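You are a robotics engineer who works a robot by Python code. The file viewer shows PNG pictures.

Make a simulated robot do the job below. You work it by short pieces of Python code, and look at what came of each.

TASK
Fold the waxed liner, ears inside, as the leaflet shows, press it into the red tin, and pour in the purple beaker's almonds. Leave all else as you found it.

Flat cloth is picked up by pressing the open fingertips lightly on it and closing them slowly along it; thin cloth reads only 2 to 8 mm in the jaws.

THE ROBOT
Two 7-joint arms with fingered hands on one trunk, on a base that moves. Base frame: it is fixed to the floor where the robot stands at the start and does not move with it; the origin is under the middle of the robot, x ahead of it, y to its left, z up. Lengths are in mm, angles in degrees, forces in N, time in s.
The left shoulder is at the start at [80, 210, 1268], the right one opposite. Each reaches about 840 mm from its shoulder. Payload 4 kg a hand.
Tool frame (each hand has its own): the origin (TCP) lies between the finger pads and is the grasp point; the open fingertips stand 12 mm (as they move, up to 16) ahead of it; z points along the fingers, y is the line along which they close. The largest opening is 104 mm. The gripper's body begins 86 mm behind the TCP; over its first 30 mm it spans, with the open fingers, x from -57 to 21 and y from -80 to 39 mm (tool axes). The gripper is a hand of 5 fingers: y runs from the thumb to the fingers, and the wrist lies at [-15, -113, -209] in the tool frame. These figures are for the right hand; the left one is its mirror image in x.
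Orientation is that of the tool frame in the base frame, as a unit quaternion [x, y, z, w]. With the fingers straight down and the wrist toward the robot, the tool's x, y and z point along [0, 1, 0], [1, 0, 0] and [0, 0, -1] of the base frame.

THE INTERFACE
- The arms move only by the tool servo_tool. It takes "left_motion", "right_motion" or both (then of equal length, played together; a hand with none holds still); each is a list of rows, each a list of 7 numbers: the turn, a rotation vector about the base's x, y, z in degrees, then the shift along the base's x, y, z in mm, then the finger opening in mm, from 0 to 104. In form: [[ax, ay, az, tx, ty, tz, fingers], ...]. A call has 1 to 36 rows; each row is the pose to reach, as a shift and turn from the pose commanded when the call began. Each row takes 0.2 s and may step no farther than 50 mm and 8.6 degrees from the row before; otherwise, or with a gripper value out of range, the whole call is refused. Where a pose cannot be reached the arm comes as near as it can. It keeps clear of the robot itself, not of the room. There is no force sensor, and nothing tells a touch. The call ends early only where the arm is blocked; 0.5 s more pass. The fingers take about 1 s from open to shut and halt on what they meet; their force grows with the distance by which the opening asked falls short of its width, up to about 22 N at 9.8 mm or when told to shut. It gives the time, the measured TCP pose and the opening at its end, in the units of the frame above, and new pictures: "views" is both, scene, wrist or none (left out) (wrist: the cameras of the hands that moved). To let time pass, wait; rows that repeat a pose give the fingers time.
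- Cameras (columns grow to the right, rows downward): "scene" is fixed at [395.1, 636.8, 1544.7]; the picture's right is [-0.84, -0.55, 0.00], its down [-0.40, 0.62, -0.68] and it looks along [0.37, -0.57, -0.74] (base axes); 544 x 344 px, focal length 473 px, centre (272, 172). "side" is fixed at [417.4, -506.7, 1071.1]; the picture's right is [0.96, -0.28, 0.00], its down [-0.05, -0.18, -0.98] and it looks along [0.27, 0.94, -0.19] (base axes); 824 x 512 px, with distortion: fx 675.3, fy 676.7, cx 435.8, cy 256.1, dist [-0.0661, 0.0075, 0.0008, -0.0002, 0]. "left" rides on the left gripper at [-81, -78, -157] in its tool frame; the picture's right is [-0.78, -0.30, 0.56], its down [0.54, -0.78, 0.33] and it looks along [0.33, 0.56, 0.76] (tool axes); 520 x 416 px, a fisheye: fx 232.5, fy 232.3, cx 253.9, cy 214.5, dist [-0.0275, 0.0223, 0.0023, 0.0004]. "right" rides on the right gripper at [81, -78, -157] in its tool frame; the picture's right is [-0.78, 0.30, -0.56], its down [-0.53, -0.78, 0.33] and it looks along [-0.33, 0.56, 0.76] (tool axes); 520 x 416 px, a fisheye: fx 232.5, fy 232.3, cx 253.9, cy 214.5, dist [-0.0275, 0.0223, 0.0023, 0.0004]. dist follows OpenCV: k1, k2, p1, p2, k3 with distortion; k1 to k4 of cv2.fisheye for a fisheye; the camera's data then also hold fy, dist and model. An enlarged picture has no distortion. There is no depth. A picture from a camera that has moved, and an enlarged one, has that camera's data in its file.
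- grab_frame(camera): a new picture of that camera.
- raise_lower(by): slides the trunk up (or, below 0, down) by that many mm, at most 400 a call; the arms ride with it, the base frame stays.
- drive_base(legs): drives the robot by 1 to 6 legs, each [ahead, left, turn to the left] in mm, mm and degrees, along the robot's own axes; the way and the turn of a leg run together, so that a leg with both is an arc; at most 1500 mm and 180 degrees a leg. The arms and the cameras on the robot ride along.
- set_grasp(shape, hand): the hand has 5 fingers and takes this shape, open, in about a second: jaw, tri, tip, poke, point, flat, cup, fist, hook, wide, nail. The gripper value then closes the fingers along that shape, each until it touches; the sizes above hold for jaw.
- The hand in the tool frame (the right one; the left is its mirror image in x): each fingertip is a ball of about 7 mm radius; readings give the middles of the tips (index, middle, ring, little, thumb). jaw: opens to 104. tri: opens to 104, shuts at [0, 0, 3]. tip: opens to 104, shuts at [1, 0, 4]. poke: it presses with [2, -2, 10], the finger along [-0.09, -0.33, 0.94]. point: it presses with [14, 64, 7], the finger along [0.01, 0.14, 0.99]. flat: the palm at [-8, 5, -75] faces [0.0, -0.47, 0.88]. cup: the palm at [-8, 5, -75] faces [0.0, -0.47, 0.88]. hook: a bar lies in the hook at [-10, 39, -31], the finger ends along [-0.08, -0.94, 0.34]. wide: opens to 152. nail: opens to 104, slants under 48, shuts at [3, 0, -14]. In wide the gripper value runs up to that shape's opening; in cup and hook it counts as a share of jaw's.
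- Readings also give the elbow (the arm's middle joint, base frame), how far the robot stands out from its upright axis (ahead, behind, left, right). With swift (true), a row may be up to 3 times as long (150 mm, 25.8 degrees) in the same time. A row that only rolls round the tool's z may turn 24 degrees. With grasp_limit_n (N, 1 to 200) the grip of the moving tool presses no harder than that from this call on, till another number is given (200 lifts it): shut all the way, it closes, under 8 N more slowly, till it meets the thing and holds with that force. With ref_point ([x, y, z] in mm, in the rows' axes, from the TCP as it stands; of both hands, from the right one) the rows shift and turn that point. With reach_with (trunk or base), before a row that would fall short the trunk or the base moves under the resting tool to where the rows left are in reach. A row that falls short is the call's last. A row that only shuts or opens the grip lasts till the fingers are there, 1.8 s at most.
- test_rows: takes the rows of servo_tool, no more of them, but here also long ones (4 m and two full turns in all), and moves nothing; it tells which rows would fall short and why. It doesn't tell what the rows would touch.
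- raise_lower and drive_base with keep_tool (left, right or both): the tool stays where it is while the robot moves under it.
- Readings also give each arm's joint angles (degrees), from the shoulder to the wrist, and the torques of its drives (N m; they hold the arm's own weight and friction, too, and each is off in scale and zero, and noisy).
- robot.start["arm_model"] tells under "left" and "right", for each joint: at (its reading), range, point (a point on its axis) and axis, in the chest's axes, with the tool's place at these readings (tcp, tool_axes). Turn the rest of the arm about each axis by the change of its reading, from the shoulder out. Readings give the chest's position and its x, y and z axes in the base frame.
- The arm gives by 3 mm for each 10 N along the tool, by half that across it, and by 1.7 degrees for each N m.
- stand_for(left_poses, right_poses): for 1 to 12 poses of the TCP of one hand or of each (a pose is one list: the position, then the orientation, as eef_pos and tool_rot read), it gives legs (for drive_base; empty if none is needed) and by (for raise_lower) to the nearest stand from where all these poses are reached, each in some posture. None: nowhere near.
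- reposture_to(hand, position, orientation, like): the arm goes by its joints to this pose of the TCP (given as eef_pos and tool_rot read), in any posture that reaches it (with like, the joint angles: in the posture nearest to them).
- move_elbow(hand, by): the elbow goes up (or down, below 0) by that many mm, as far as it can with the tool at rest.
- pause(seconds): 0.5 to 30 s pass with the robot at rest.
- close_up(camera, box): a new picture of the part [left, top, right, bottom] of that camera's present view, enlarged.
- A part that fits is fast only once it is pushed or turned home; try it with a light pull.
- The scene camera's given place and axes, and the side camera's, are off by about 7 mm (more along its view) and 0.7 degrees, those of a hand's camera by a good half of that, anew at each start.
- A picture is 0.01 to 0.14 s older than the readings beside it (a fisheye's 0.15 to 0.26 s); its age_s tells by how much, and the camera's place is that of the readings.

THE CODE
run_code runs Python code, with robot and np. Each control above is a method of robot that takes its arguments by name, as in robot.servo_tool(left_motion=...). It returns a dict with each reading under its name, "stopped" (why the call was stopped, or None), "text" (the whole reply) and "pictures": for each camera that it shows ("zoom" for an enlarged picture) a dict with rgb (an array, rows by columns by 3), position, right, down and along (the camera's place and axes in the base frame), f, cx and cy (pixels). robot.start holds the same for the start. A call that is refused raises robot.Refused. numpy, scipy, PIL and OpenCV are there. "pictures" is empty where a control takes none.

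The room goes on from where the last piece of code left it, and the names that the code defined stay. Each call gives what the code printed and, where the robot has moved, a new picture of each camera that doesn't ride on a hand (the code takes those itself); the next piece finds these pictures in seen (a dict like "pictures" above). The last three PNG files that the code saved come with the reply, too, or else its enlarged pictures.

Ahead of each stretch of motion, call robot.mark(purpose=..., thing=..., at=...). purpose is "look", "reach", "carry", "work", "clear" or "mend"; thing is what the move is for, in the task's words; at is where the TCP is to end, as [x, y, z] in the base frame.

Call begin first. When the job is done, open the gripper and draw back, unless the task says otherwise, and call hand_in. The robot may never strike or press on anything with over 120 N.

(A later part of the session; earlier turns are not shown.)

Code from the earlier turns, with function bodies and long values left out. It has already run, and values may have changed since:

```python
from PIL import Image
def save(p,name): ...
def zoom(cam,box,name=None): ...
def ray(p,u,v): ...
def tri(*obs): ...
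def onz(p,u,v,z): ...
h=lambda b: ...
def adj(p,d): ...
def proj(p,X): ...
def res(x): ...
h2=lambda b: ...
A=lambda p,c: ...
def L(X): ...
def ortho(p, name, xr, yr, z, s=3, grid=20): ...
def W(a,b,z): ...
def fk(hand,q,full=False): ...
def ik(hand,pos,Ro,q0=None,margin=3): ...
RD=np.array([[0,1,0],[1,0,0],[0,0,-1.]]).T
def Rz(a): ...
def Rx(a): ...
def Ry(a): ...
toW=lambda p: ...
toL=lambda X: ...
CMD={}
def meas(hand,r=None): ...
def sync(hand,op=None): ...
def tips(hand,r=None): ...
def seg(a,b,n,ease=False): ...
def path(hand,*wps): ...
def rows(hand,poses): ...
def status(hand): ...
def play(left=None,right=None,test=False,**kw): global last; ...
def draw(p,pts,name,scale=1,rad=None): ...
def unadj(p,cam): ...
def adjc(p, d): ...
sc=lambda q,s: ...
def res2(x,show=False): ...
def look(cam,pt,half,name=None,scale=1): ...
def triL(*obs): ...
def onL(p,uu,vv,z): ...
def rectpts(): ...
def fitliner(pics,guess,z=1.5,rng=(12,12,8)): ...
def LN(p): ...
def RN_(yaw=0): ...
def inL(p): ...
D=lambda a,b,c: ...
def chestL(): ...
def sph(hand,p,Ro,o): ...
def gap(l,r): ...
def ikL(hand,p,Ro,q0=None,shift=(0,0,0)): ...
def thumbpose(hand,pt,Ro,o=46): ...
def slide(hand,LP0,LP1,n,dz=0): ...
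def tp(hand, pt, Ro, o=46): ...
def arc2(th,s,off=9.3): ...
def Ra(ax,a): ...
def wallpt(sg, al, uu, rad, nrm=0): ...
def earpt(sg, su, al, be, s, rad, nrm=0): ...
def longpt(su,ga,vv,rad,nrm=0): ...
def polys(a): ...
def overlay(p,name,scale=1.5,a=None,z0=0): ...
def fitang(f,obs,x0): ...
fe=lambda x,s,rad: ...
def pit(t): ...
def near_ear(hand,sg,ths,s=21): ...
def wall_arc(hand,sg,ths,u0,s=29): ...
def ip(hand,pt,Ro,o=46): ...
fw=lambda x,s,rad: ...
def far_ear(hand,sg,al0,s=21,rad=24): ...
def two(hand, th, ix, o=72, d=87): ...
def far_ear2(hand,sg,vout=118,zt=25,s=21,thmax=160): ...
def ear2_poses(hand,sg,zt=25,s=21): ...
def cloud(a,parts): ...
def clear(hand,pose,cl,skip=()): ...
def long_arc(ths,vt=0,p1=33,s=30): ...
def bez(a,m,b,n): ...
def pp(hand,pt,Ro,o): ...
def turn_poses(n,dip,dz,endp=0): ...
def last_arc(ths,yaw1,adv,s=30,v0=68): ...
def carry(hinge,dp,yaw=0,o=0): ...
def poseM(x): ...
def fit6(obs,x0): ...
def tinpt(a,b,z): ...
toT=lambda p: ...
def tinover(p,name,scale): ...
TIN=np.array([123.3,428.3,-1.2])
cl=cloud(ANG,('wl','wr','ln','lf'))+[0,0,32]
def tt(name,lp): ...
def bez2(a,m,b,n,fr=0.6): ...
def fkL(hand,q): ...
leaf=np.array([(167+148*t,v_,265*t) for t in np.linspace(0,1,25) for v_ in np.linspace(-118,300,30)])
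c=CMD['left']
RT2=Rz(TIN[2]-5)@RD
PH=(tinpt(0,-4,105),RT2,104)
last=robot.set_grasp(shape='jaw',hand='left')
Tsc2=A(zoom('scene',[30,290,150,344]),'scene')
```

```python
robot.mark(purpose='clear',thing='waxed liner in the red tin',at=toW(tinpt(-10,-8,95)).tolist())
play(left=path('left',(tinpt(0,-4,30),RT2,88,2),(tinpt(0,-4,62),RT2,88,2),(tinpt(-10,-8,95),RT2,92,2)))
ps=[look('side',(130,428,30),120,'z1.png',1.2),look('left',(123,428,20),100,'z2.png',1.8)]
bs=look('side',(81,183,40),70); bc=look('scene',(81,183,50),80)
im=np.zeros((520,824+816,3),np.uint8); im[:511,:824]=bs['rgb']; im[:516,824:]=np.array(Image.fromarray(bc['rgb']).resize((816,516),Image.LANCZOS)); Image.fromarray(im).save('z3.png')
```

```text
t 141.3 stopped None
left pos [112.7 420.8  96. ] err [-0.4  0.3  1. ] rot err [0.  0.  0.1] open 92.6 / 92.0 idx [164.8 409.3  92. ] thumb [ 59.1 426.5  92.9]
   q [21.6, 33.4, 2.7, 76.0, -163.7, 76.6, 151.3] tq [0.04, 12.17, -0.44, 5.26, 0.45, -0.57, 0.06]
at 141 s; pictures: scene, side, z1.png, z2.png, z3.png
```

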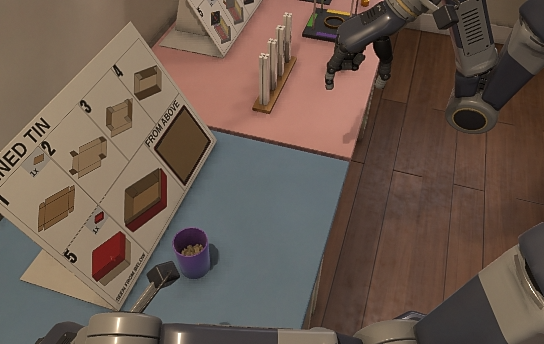

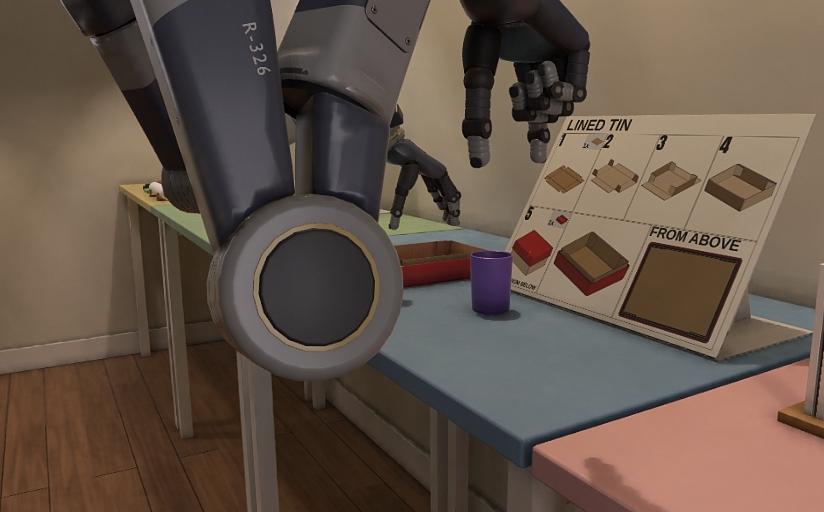

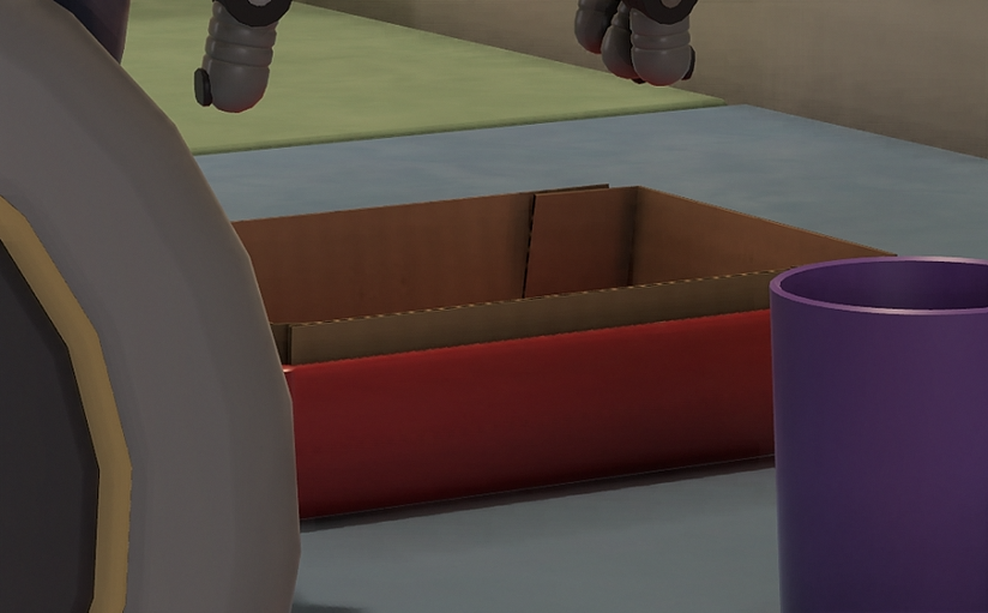

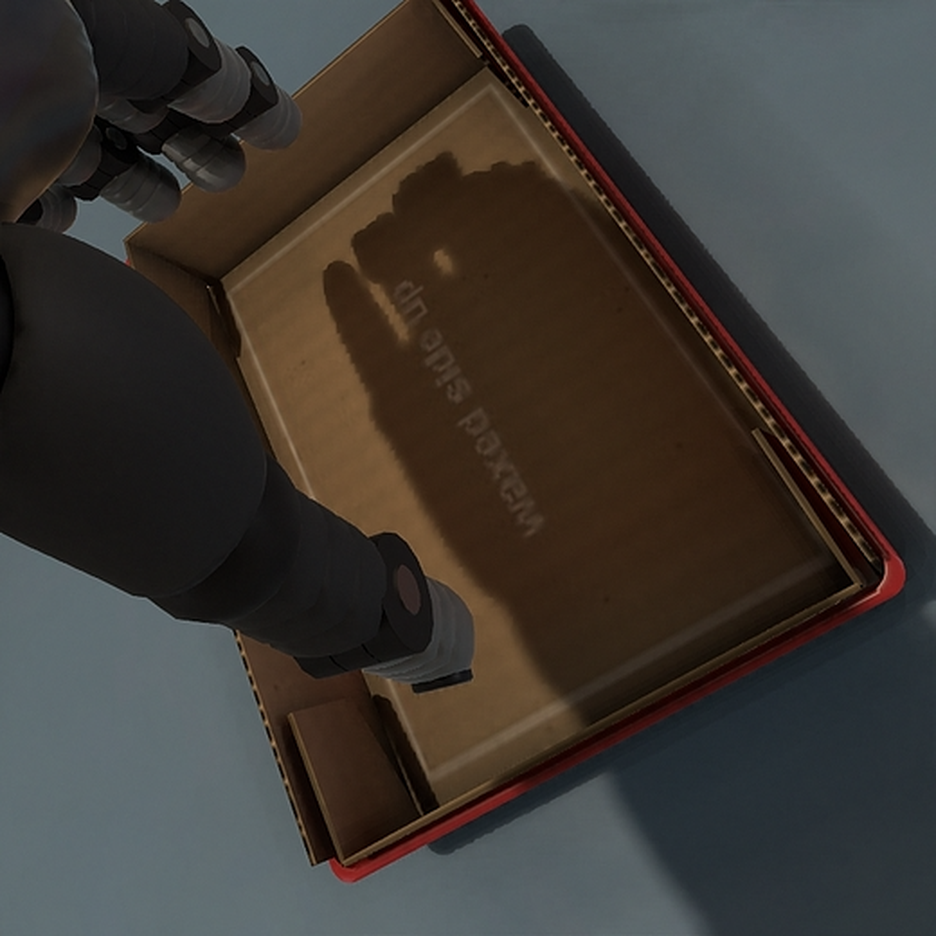

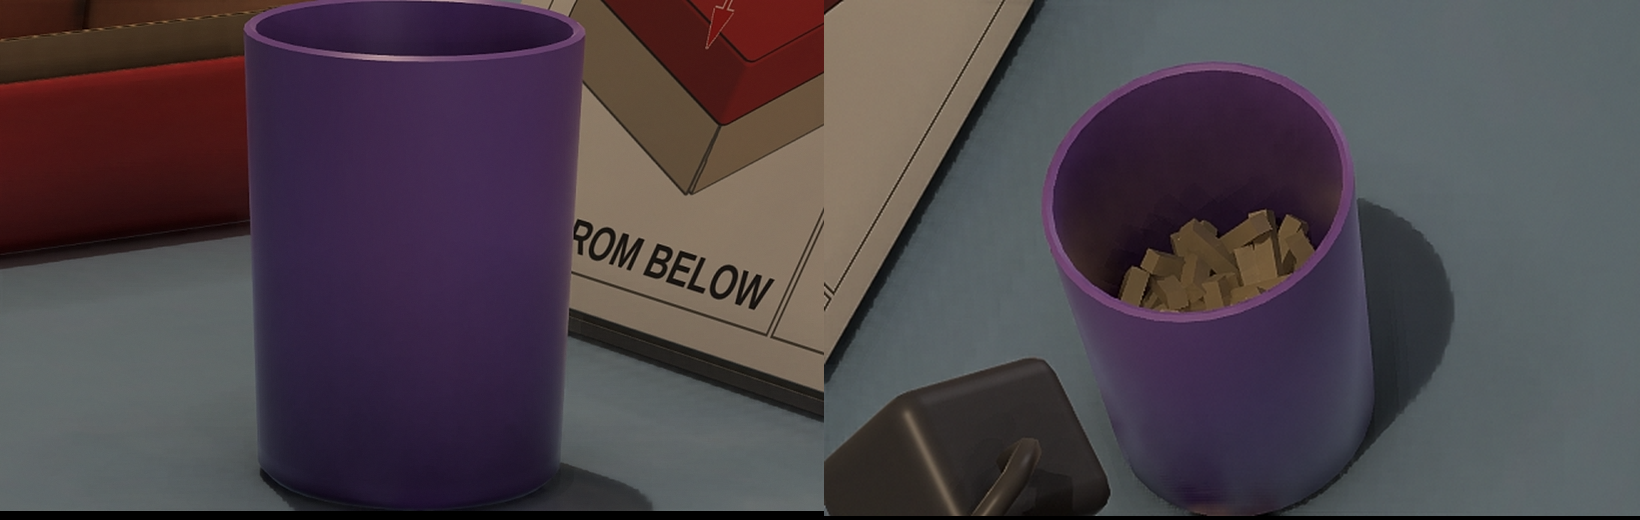

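```python
BK,e=triL((bs,415,31),(bc,*sc((375,192),1.5))); print(BK,e,'dia',(586-244)/bs['f']*((toW(BK)-bs['position'])@bs['along']))
BH=BK[2]
def cupR(psi,phi=28):
    ps_,ph=np.radians(psi),np.radians(phi)
    z=np.array([np.cos(ps_)*np.cos(ph),np.sin(ps_)*np.cos(ph),-np.sin(ph)]); y=np.array([-np.sin(ps_),np.cos(ps_),0]); return np.array([np.cross(y,z),y,z]).T
def hd(psi): return np.array([np.cos(np.radians(psi)),np.sin(np.radians(psi)),0])
def plan(psi,psi2,gz=54):
    Rg=cupR(psi); Gp=np.r_[BK[:2],gz]+3*hd(psi)
    pre=(Gp-72*hd(psi)+[0,0,28],Rg,104)
    appr=bez2(CMD['left'],(-10,370,140),pre,16,0.9)
    ins=seg(pre,(Gp,Rg,104),5,True)
    lipT=Rg.T@(np.r_[BK[:2],BH]+29*hd(psi-90)-Gp)   # pouring lip in the tool frame
    def pour(tilt,lip):
        Ro=Ra(hd(psi2),tilt)@cupR(psi2); return (np.array(lip,float)-Ro@lipT,Ro,0)
    return Rg,Gp,pre,appr,ins,pour
psi,psi2=-30,-10
Rg,Gp,pre,appr,ins,pour=plan(psi,psi2)
lipxy=tinpt(0,0,0)-15*hd(psi2-90)
seq=[pour(t,lipxy+[0,0,z]) for t,z in((0,145),(35,115),(70,80),(100,60),(140,42))]
for psi in(-20,-30,-40):
    Rg,Gp,pre,appr,ins,pour=plan(psi,psi2)
    tt(psi,appr+ins+[(Gp+[0,0,60],Rg,0)]+seq)
q=[20,20,0,80,20,-20,60]
for P_ in [pre,ins[-1]]+seq: 
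    r_=ikL('left',P_[0],P_[1],q); q=r_[0]; print(P_[0],r_)
```

```text
[ 82.8 186.9  77.8] [0.5 0.5] dia 58.42129309390053
-20 left hand would fall short: row 27 (row 27: joint 4 at its end (1 is at the shoulder); short by 28.0 mm and 42.0 degrees; the last pose is in reach with the trunk moved by -150.0 mm; with reach_with the robot looks for a place fro
-30 left hand would fall short: row 27 (row 27: joint 4 at its end (1 is at the shoulder); short by 28.0 mm and 42.0 degrees; the last pose is in reach with the trunk moved by -150.0 mm; with reach_with the robot looks for a place fro
-40 left hand would fall short: row 27 (row 27: joint 4 at its end (1 is at the shoulder); short by 28.0 mm and 42.0 degrees; the last pose is in reach with the trunk moved by -150.0 mm; with reach_with the robot looks for a place fro
[ 29.9 231.3  82. ] (array([ 21.3, -16.3, -18.3, 101.8,   0.9, -18.4,  65.8]), np.float64(0.0), np.float64(0.0), array([-490.2,  252.8,  166.7]))
[ 85.1 185.   54. ] (array([ 20.9,  -3.6, -31.4,  87. , -36.5, -19.6, 109.8]), np.float64(0.0), np.float64(0.0), array([-429.4,  280.2,  151. ]))
[133.9 471.1 121.2] (array([ 36.7,  12.1, -20.3,  85.2, -22.4, -32.1, 101. ]), np.float64(0.0), np.float64(0.0), array([-360. ,  314.6,  152.1]))
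[135.4 479.4 112.1] (array([  56. ,   12.7,  -49.9,   70.7, -104.3,  -30. ,  162.7]), np.float64(0.0), np.float64(0.0), array([-374.1,  335.5,  153.9]))
[134.5 474.4  99.1] (array([  56.1,   38. , -104.2,   45.3,  -90.2,  -76.3,  169. ]), np.float64(1.8), np.float64(1.3), array([-300.9,  448.9,  216. ]))
[132.1 460.7  92.7] (array([  35.6,   38.1, -109. ,   13.3,  -90. ,  -94.1,  169. ]), np.float64(3.1), np.float64(1.6), array([-246.7,  407.1,  217.4]))
[127.7 435.8  78.9] (array([  37.2,   39.5, -125.9,    5. ,  -99.5,  -99.6,  145.8]), np.float64(17.1), np.float64(7.9), array([-240.9,  414.6,  225.4]))
at 141 s; pictures: scene, side
```

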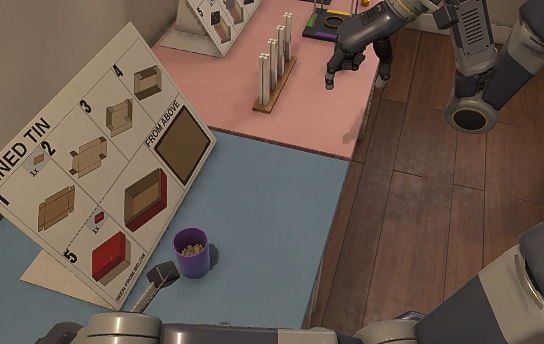

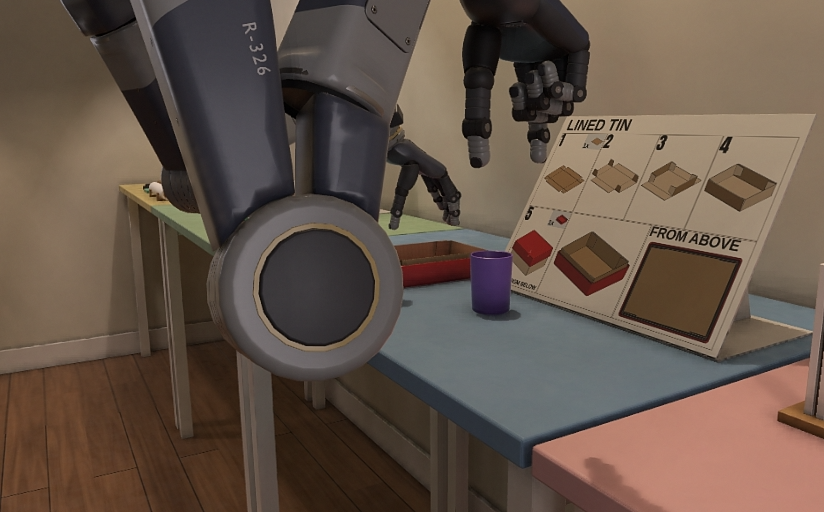

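```python
PHI=18
def sphJ(P_,o):
    S=[(0,-o/2-8,2,9),(0,-o/2-12,-22,11),(0,-o/2-14,-45,13),(0,-52,-90,22)]
    for x_,z_ in((-6,3),(11,4),(28,0),(43,-19)): S+=[(x_,o/2+7,z_,7.5),(x_+2,o/2+14,z_-22,10),(x_+2,o/2+18,-60,11)]
    S+=[(-10,22,-100,14),(45,20,-100,14),(17,-5,-105,38),(17,-45,-140,40),(15,-80,-175,42),(15,-113,-209,52),(-81,-78,-157,28)]
    S=np.array(S,float); return np.c_[P_[0]+S[:,:3]@P_[1].T,S[:,3]]
boxc=np.array([tinpt(a_,b_,z_) for z_ in(20,35,45) for a_,b_ in [(s_*84,t_) for s_ in(-1,1) for t_ in np.linspace(-64,64,27)]+[(t_,s_*64) for s_ in(-1,1) for t_ in np.linspace(-84,84,35)]])
def plan(psi,psi2,gz=56):
    Rg=cupR(psi,PHI); Gp=np.r_[BK[:2],gz]+3*hd(psi)
    pre=(Gp-70*hd(psi)+[0,0,22],Rg,104)
    appr=bez2(CMD['left'],(-20,370,140),pre,16,0.9); ins=seg(pre,(Gp,Rg,104),5,True)
    an=np.linspace(0,2*np.pi,73)[:-1]
    rings=[(np.c_[BK[0]+r_*np.cos(an),BK[1]+r_*np.sin(an),np.full(72,z_)]-Gp)@Rg for r_,z_ in((29.2,BH),(28.5,BH*.75),(27.5,BH/2),(26.7,BH/4),(26,0))]
    R2=cupR(psi2,PHI); k=-(R2@np.array([15,-113,-209.])); k/=np.linalg.norm(k); aT=Rg.T@np.array([0,0,1.])
    def pour(rho,lip):
        Ro=Ra(k,rho)@R2; rim=rings[0]@Ro.T
        if rho<15: lp_=rim[np.argmax(rim@np.cross(k,[0,0,1]))]
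        else: w_=np.exp(-(rim[:,2]-rim[:,2].min())/0.5); lp_=(rim*w_[:,None]).sum(0)/w_.sum()
        return (np.array(lip,float)-lp_,Ro,0)
    def info(P_):
        S=sphJ(P_,56); B=P_[0]+np.vstack(rings)@P_[1].T; a_=P_[1]@aT
        return dict(tilt=round(np.degrees(np.arccos(a_[2]))),az=round(np.degrees(np.arctan2(a_[1],a_[0]))),table=round(float((S[:,2]-S[:,3]).min())),box=round(float((np.linalg.norm(S[:,None,:3]-boxc[None],axis=2)-S[:,3,None]).min())),
          bk=round(float(np.linalg.norm(B[:,None]-boxc[None],axis=2).min())),leaf=round(float((np.linalg.norm(S[:,None,:3]-leaf[None],axis=2)-S[:,3,None]).min())))
    return Rg,Gp,pre,appr,ins,pour,info
for psi,psi2 in((-35,-20),(-35,-35),(-45,-10)):
    Rg,Gp,pre,appr,ins,pour,info=plan(psi,psi2)
    lipxy=tinpt(5,0,0)-14*hd(psi2-65)
    seq=[pour(t,lipxy+[0,0,z]) for t,z in((0,140),(35,112),(70,80),(95,64),(120,56),(150,52))]
    tt((psi,psi2),appr+ins+[(Gp+[0,0,60],Rg,0)]+seq)
    q=[20,20,0,80,20,-20,60]
    for P_ in [ins[-1]]+seq:
        r_=ikL('left',P_[0],P_[1],q); q=r_[0]; print(P_[0],info(P_),q,r_[1])
```

```text
(-35, -20) every row is in reach
[ 85.3 185.2  56. ] {'tilt': 0, 'az': 163, 'table': 13, 'box': 91, 'bk': 150, 'leaf': 67} [  1.5  -4.2 -16.   81.6 -83.2 -18.4 165.4] 0.0
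[124.8 469.9 118.2] {'tilt': 0, 'az': -149, 'table': 76, 'box': 36, 'bk': 17, 'leaf': 161} [ -30.7   36.5   96.9   81.5 -136.2   39.7  169. ] 0.0
[126.4 476.9 109.2] {'tilt': 34, 'az': -85, 'table': 82, 'box': 54, 'bk': 6, 'leaf': 168} [ -28.3   28.1   86.2   78.8 -122.    34.1  133. ] 0.0
[129.1 472.5  97.1] {'tilt': 68, 'az': -89, 'table': 60, 'box': 30, 'bk': 16, 'leaf': 174} [ -27.5   23.9   80.6   76.5 -108.9   33.4   91.5] 0.0
[130.7 462.7  91.8] {'tilt': 92, 'az': -94, 'table': 55, 'box': 24, 'bk': 25, 'leaf': 161} [ -29.1   21.4   77.9   76.1 -103.5   33.7   64.8] 0.0
[130.6 449.8  89.5] {'tilt': 116, 'az': -101, 'table': 46, 'box': 26, 'bk': 33, 'leaf': 133} [ -32.    18.3   75.4   76.8 -101.4   33.1   41.7] 0.0
[124.8 435.7  85.3] {'tilt': 142, 'az': -119, 'table': 12, 'box': 34, 'bk': 43, 'leaf': 108} [ -36.    13.2   72.4   78.2 -101.1   31.    16.8] 0.0
(-35, -35) every row is in reach
[ 85.3 185.2  56. ] {'tilt': 0, 'az': 163, 'table': 13, 'box': 91, 'bk': 150, 'leaf': 67} [  1.5  -4.2 -16.   81.6 -83.2 -18.4 165.4] 0.0
[135.7 469.4 118.2] {'tilt': 0, 'az': 163, 'table': 76, 'box': 37, 'bk': 17, 'leaf': 163} [ -11.1   32.5   78.    72.8 -133.9   54.7  169. ] 0.0
[139.1 475.8 109.2] {'tilt': 34, 'az': -100, 'table': 82, 'box': 51, 'bk': 6, 'leaf': 168} [  -7.    30.7   72.2   69.6 -123.8   53.3  130. ] 0.0
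[140.6 470.8  97.1] {'tilt': 68, 'az': -104, 'table': 60, 'box': 27, 'bk': 16, 'leaf': 172} [  -6.2   28.3   68.6   67.7 -115.    54.6   91.2] 0.0
[139.6 460.9  91.8] {'tilt': 92, 'az': -109, 'table': 55, 'box': 20, 'bk': 24, 'leaf': 151} [  -7.5   25.8   66.2   68.1 -110.7   55.8   65.9] 0.0
[136.1 448.4  89.5] {'tilt': 116, 'az': -116, 'table': 46, 'box': 23, 'bk': 34, 'leaf': 130} [  -9.8   22.5   63.8   69.9 -108.1   56.5   42.6] 0.0
[126.8 436.3  85.3] {'tilt': 142, 'az': -134, 'table': 12, 'box': 31, 'bk': 42, 'leaf': 113} [ -12.2   17.9   61.    72.3 -107.    56.7   15.7] 0.0
(-45, -10) every row is in reach
[ 84.9 184.8  56. ] {'tilt': 0, 'az': 177, 'table': 13, 'box': 77, 'bk': 150, 'leaf': 62} [ 14.1  -4.5 -19.1  81.8  16.2  -1.9  61.1] 0.0
[117.6 468.6 118.2] {'tilt': 0, 'az': -7, 'table': 76, 'box': 34, 'bk': 17, 'leaf': 160} [ 17.1   5.6   4.9  84.3 -26.7 -15.9 106.1] 0.0
[118.  475.9 109.2] {'tilt': 34, 'az': -75, 'table': 82, 'box': 56, 'bk': 6, 'leaf': 166} [ 20.9   6.1   2.   82.1 -39.3  -9.   84.1] 0.0
[121.4 472.   97.1] {'tilt': 68, 'az': -79, 'table': 60, 'box': 33, 'bk': 16, 'leaf': 173} [ 16.4   6.4   6.1  79.5 -83.2  -2.6  93. ] 0.0
[124.7 462.6  91.8] {'tilt': 92, 'az': -84, 'table': 55, 'box': 27, 'bk': 25, 'leaf': 166} [  38.8    6.8  -21.3   78.5 -120.3   -4.   108.9] 0.0
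[126.8 449.8  89.5] {'tilt': 116, 'az': -91, 'table': 46, 'box': 29, 'bk': 33, 'leaf': 135} [  41.6    6.6  -27.    78.4 -134.5   -3.3   99.1] 0.0
[123.5 434.9  85.3] {'tilt': 142, 'az': -109, 'table': 12, 'box': 35, 'bk': 44, 'leaf': 103} [  43.4    5.4  -31.1   79.  -149.6   -0.8   84.6] 0.0
at 141 s; pictures: scene, side
```

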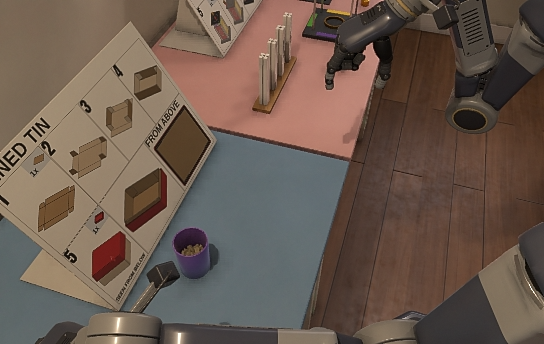

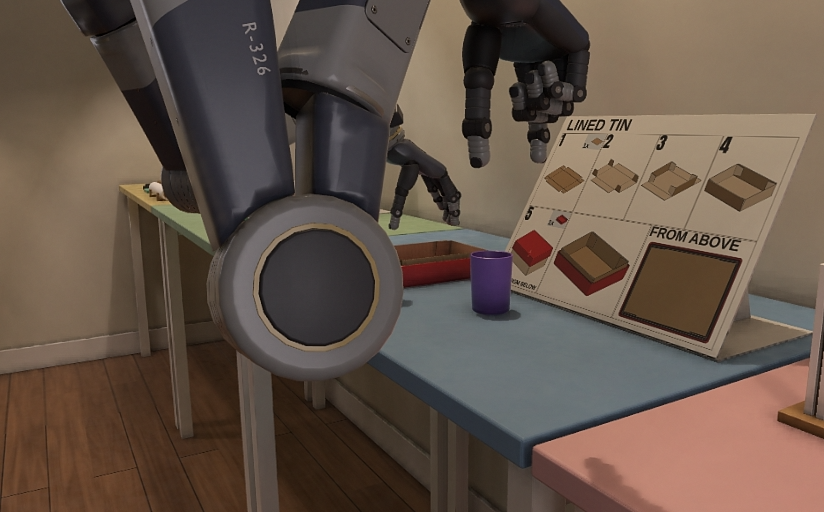

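```python
psi,psi2=-32,-35
Rg,Gp,pre,appr,ins,pour,info=plan(psi,psi2)
beak=np.array([(BK[0]+29*np.cos(a_),BK[1]+29*np.sin(a_),z_) for a_ in np.linspace(0,6.28,30) for z_ in np.linspace(0,78,14)])
def cj(P_,cl_): S=sphJ(P_,P_[2]); return round(float((np.linalg.norm(S[:,None,:3]-cl_[None],axis=2)-S[:,3,None]).min()))
print([(cj(P_,boxc),cj(P_,beak),cj(P_,leaf),info(P_)['table']) for P_ in appr+ins]); print(min(gap(P_,CMD['right'])[0] for P_ in appr+ins))
assert min(min(cj(P_,boxc),cj(P_,beak),cj(P_,leaf)) for P_ in appr)>12
t=play(left=appr+ins,test=True); assert 'every row' in t['text']
robot.mark(purpose='reach',thing='purple beaker',at=toW(Gp).tolist())
play(left=appr)
n1=look('left',(BK[0],BK[1],45),110); draw(n1,[BK,(BK[0],BK[1],0)],'z1.png',1.5)
n2=look('scene',(40,200,50),160,'z2.png',1.5)
```

```text
[(41, 197, 115, 86), (41, 190, 120, 88), (45, 182, 126, 90), (50, 173, 132, 93), (57, 164, 137, 95), (65, 155, 142, 96), (66, 143, 146, 97), (59, 132, 149, 94), (51, 119, 149, 90), (43, 105, 148, 85), (35, 92, 145, 76), (30, 79, 140, 67), (32, 67, 135, 57), (37, 57, 130, 47), (43, 52, 125, 40), (48, 50, 120, 35), (48, 42, 111, 32), (51, 33, 97, 27), (59, 26, 81, 22), (67, 22, 67, 17), (72, 22, 57, 13)]
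250.2
every row is in reach
left fingertips at the last pose, as now bent (base frame): [[761.0, 390.0, 880.0], [756.0, 392.0, 863.0], [747.0, 394.0, 850.0], [727.0, 400.0, 840.0], [727.0, 288.0, 874.0]]
t 145.9 stopped None
left pos [ 26.7 220.6  77.9] err [ 0.7 -1.8 -0.1] rot err [ 0.1  0.3 -0.1] open 101.1 / 104.0 idx [ 61.7 266.2  82.9] thumb [ -3.4 170.   77.2]
   q [-81.8, 53.1, 140.2, 95.8, -111.2, 42.1, 134.6] tq [0.37, 6.31, -4.68, 4.5, 0.66, 0.96, 0.0]
at 146 s; pictures: scene, side, z1.png, z2.png
```

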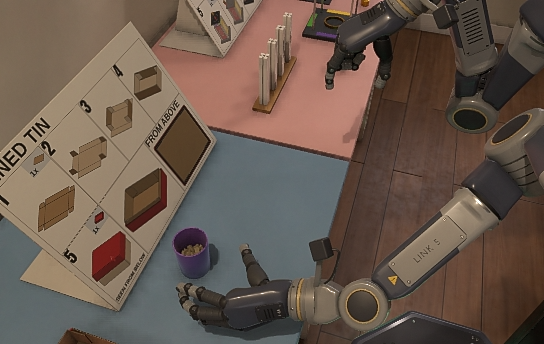

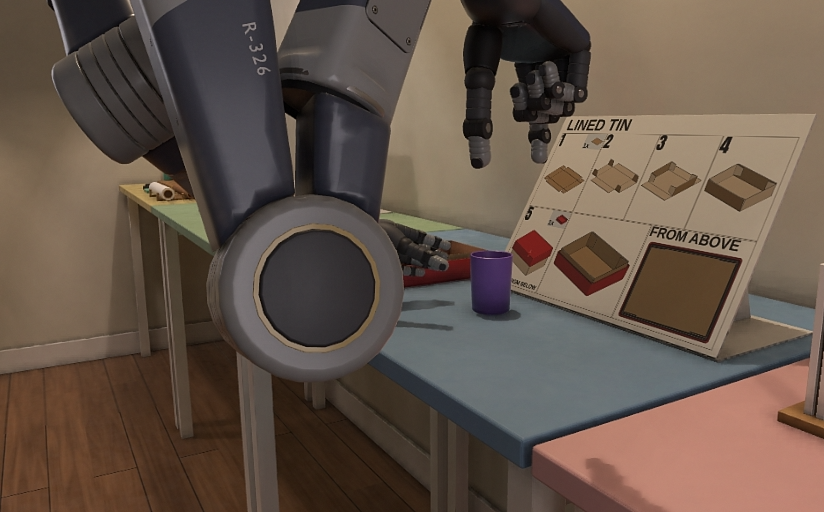

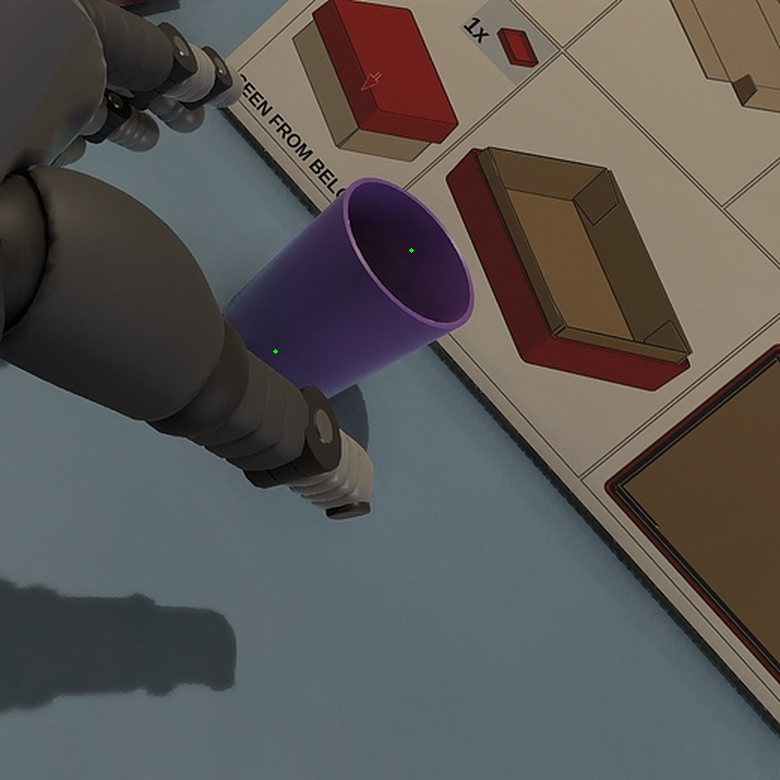

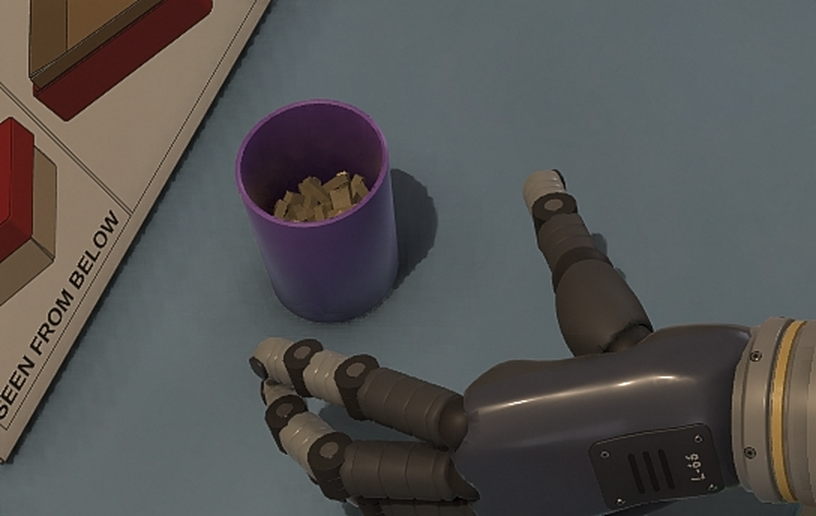

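```python
print(toL(last['left_elbow']),toL(last['right_elbow']))
lipxy=tinpt(8,0,0)-14*hd(psi2-70)
an=np.linspace(0,2*np.pi,73)[:-1]
rimT=(np.c_[BK[0]+29.2*np.cos(an),BK[1]+29.2*np.sin(an),np.full(72,BH)]-Gp)@Rg
R2=cupR(psi2,PHI); kk=-(R2@np.array([15,-113,-209.])); kk/=np.linalg.norm(kk); side_=np.cross([0,0,1],kk); side_/=np.linalg.norm(side_)
def pour2(rho):
    z=np.interp(rho,[0,35,70,95,120,150],[146,120,85,66,58,58])
    Ro=Ra(side_,np.interp(rho,[105,150],[0,6]))@Ra(kk,rho)@R2; rim=rimT@Ro.T
    sc_=rim[:,2]*1.0+ (rim@side_)*0.15*(rho<60)
    w_=np.exp(-(sc_-sc_.min())/0.5); lp_=(rim*w_[:,None]).sum(0)/w_.sum()
    return (lipxy+[0,0,z]-lp_,Ro,0)
for t in(0,20,35,50,70,85,95,110,120,135,150): print(t,pour2(t)[0],info(pour2(t)))
up=(Gp+[0,0,30],Rg,0)
car=bez(up,(60,260,150),pour2(0),9)
tt('all',ins+[up]+car+[pour2(t) for t in range(8,153,8)])
```

```text
[-370.3   34.6  280.7] [-329.9 -208.3  164.6]
0 [140.2 467.3 124.2] {'tilt': 0, 'az': 171, 'table': 82, 'box': 42, 'bk': 23, 'leaf': 161}
20 [141.7 473.9 119.6] {'tilt': 20, 'az': -98, 'table': 95, 'box': 57, 'bk': 19, 'leaf': 165}
35 [142.9 475.6 117.2] {'tilt': 34, 'az': -100, 'table': 90, 'box': 58, 'bk': 13, 'leaf': 168}
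50 [143.7 474.9 111.1] {'tilt': 49, 'az': -102, 'table': 79, 'box': 45, 'bk': 14, 'leaf': 171}
70 [144.8 470.5 102.1] {'tilt': 68, 'az': -104, 'table': 65, 'box': 31, 'bk': 21, 'leaf': 171}
85 [144.4 465.   97.6] {'tilt': 83, 'az': -107, 'table': 60, 'box': 25, 'bk': 24, 'leaf': 159}
95 [143.8 460.6  93.8] {'tilt': 92, 'az': -109, 'table': 57, 'box': 22, 'bk': 26, 'leaf': 149}
110 [142.1 453.3  93. ] {'tilt': 106, 'az': -113, 'table': 59, 'box': 23, 'bk': 32, 'leaf': 137}
120 [140.5 448.5  91.3] {'tilt': 115, 'az': -117, 'table': 54, 'box': 24, 'bk': 36, 'leaf': 128}
135 [137.  442.   92.1] {'tilt': 127, 'az': -126, 'table': 44, 'box': 30, 'bk': 42, 'leaf': 118}
150 [132.1 438.2  91.6] {'tilt': 138, 'az': -140, 'table': 37, 'box': 36, 'bk': 43, 'leaf': 112}
all every row is in reach
at 146 s; pictures: scene, side
```

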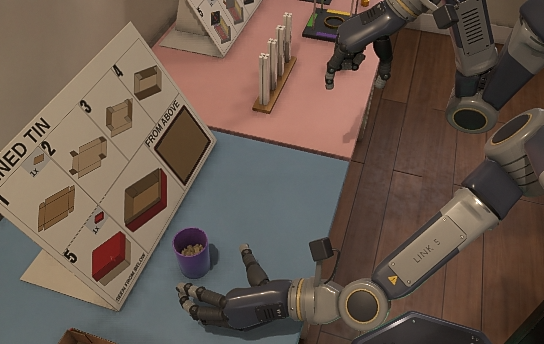

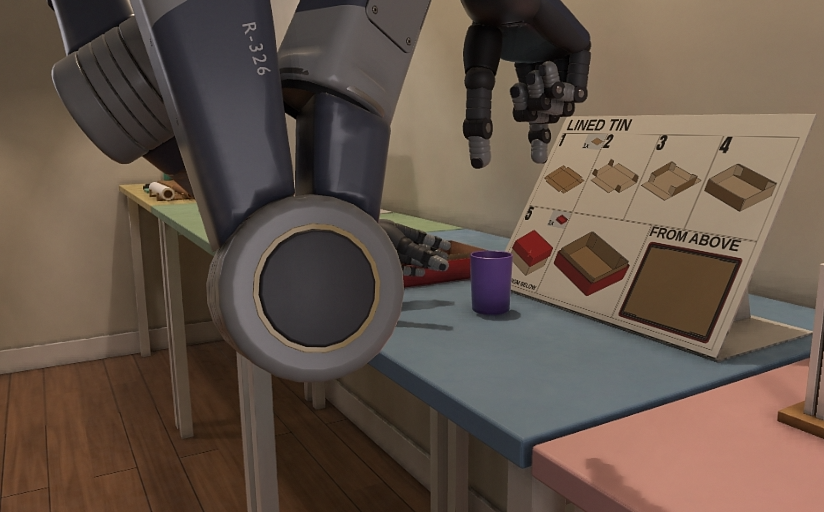

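```python
play(left=ins[:-1]+[(Gp,Rg,90),(Gp,Rg,66),(Gp,Rg,0),(Gp,Rg,0)],grasp_limit_n=14)
print(last['left_fingertips'])
n1=look('left',(BK[0],BK[1],45),80); draw(n1,[BK,(BK[0],BK[1],0)],'z1.png',1.5)
n2=look('scene',(70,190,50),110); draw(n2,[BK],'z2.png',1.5); n3=look('side',(70,190,45),90); draw(n3,[BK],'z3.png',1)
```

```text
t 150.1 stopped None
left pos [ 84.5 184.5  57.2] err [-0.8 -0.8  1.2] rot err [ 0.2  0.3 -0.2] open 46.8 / 0 idx [104.4 206.3  61.8] thumb [ 69.6 154.8  57.4]
   q [-74.0, 52.9, 130.9, 81.9, -106.0, 34.5, 122.6] tq [0.21, 8.28, -4.75, 3.2, 0.49, 0.92, -0.06]
[[-6.0, 29.0, 3.5], [11.1, 29.8, 3.3], [28.1, 28.6, 0.4], [42.6, 26.9, -12.1], [-1.2, -33.1, 3.0]]
at 150 s; pictures: scene, side, z1.png, z2.png, z3.png
```

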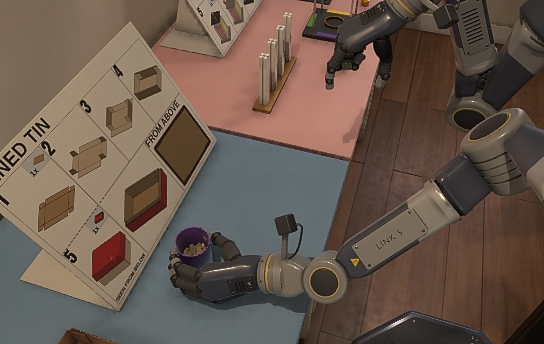

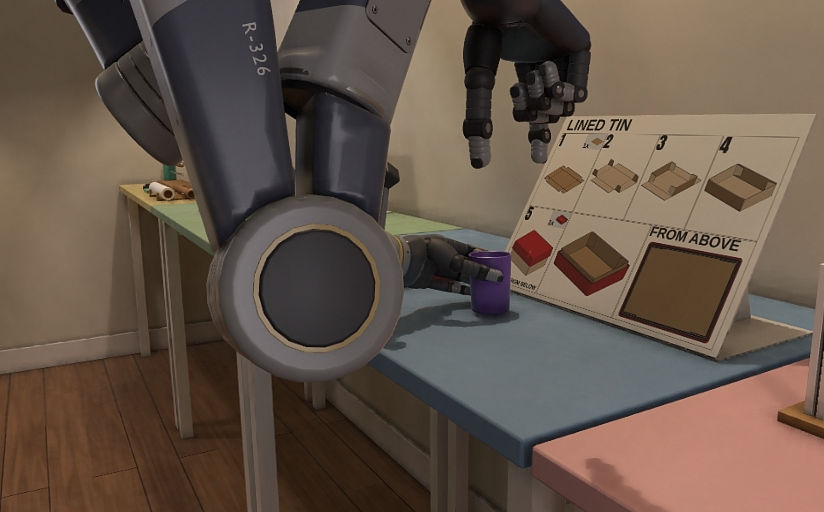

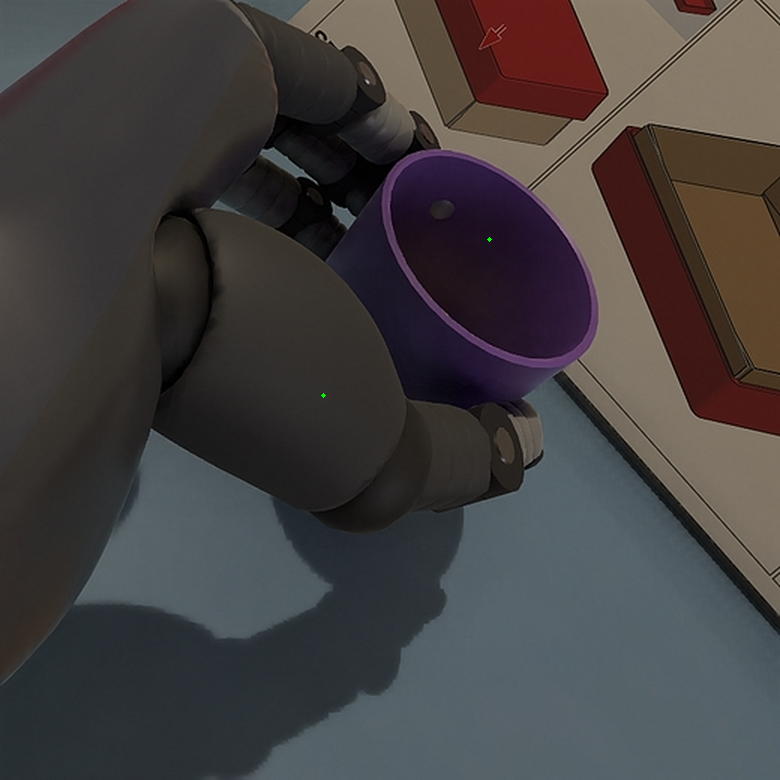

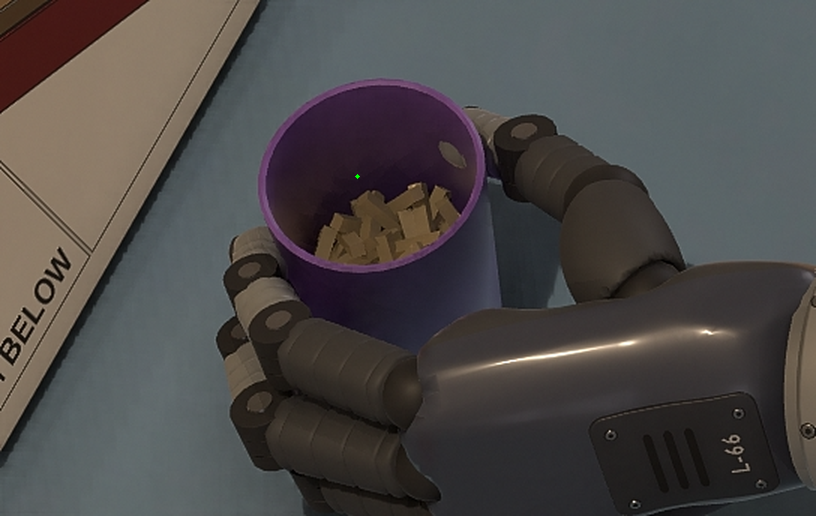

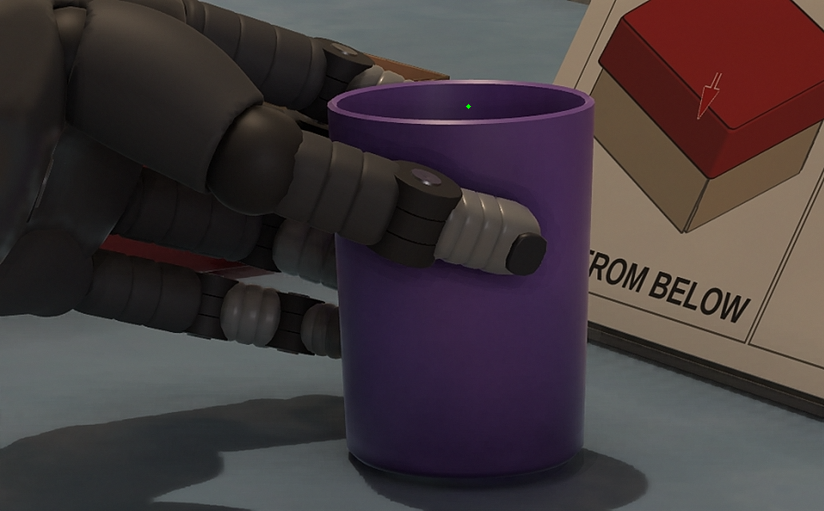

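```python
lp=seg(CMD['left'],up,3)+bez(up,(60,260,150),pour2(0),10)+[pour2(t) for t in(6,14,22,30,38,46,54,62,68)]
I=[info(P_) for P_ in lp]; print([(i['box'],i['bk'],i['leaf']) for i in I]); assert min(min(i['box'],i['bk']) for i in I)>8
t=play(left=lp,test=True); assert 'every row' in t['text']
robot.mark(purpose='carry',thing="purple beaker's almonds to the lined tin",at=toW(lp[-1][0]).tolist())
play(left=lp)
n1=look('left',(130,440,60),110); n3=look('side',(130,440,70),120)
ring=[CMD['left'][0]+CMD['left'][1]@q for q in rimT[::6]]
draw(n1,ring+[tinpt(0,0,4)],'z1.png',1.6); draw(n3,ring,'z2.png',1.2)
```

```text
[(93, 151, 73), (93, 151, 78), (94, 152, 83), (86, 142, 89), (74, 127, 96), (60, 106, 101), (48, 80, 103), (43, 52, 104), (45, 31, 112), (60, 31, 128), (49, 34, 135), (40, 35, 147), (42, 23, 161), (48, 23, 162), (54, 22, 164), (59, 19, 165), (61, 15, 167), (55, 12, 169), (48, 12, 170), (42, 16, 171), (36, 21, 172), (32, 21, 173)]
every row is in reach
left fingertips at the last pose, as now bent (base frame): [[745.0, 636.0, 942.0], [741.0, 653.0, 939.0], [732.0, 668.0, 937.0], [718.0, 681.0, 941.0], [705.0, 621.0, 896.0]]
t 155.5 stopped None
left pos [143.9 471.1 103.4] err [-0.8 -0.   0.4] rot err [-0.2  0.2 -0. ] open 44.5 / 0 idx [164.8 469.  122.4] thumb [123.7 465.2  76.9]
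   q [-8.9, 32.9, 77.1, 68.9, -121.4, 58.3, 92.5] tq [-0.15, 9.67, -3.38, 5.32, 1.43, 0.35, 0.02]
at 156 s; pictures: scene, side, z1.png, z2.png
```

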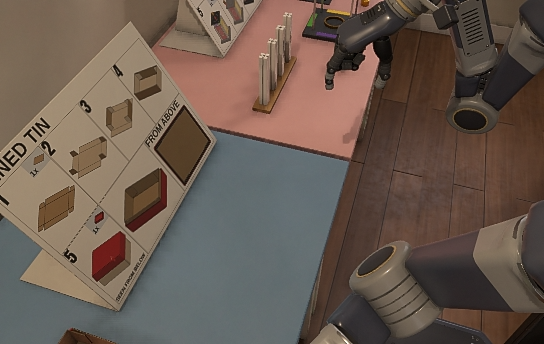

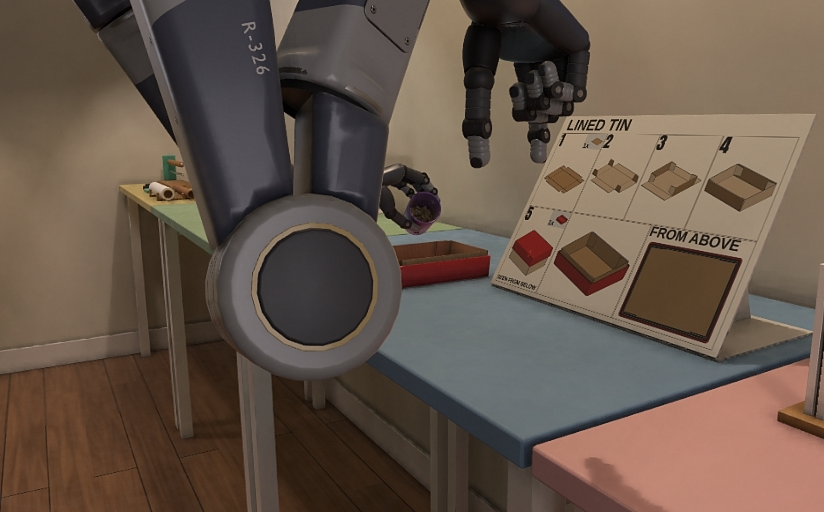

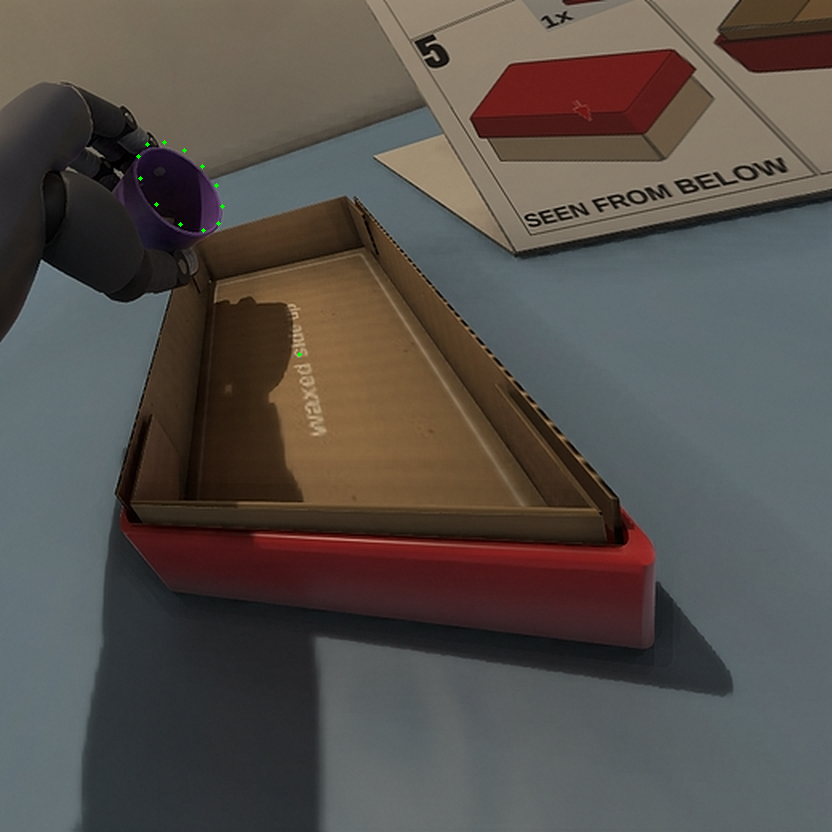

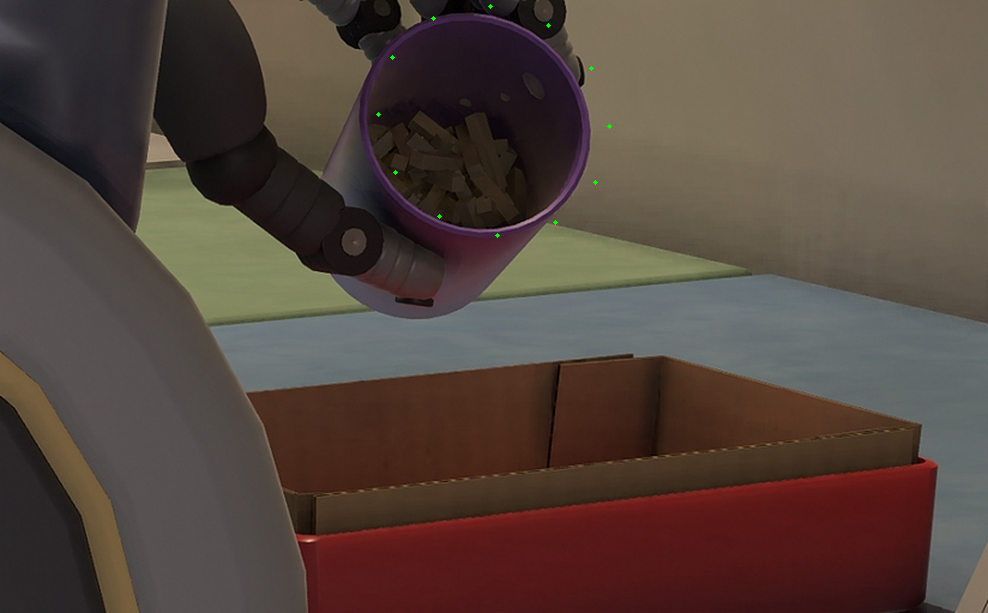

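```python
def pour3(rho):
    P_=pour2(rho); return (P_[0]+[0,0,-np.interp(rho,[68,85,125,150],[0,8,8,4])],P_[1],0)
lp=[pour3(t) for t in list(np.arange(73,128,3.0))+[131,136,141,146,150,150,150,150]]
I=[info(P_) for P_ in lp]; print(min(i['box'] for i in I),min(i['bk'] for i in I),min(i['table'] for i in I))
t=play(left=lp,test=True); assert 'every row' in t['text']
robot.mark(purpose='work',thing="purple beaker's almonds, pour into the liner",at=toW(lp[-1][0]).tolist())
play(left=lp)
n1=look('left',(125,430,50),90,'z1.png',1.6); n3=look('side',(130,440,60),120,'z2.png',1.2)
```

```text
17 16 33
every row is in reach
left fingertips at the last pose, as now bent (base frame): [[740.0, 577.0, 905.0], [744.0, 583.0, 921.0], [743.0, 588.0, 937.0], [735.0, 589.0, 955.0], [698.0, 623.0, 899.0]]
t 161.0 stopped None
left pos [131.8 437.4  88.2] err [-0.3 -0.8  0.6] rot err [0.1 0.1 0.1] open 44.5 / 0 idx [146.1 413.   86.1] thumb [117.6 467.3  79.3]
   q [-14.7, 21.4, 64.7, 76.2, -120.5, 58.8, 25.2] tq [0.2, 8.64, -2.29, 5.59, 1.38, 0.08, 0.11]
at 161 s; pictures: scene, side, z1.png, z2.png
```

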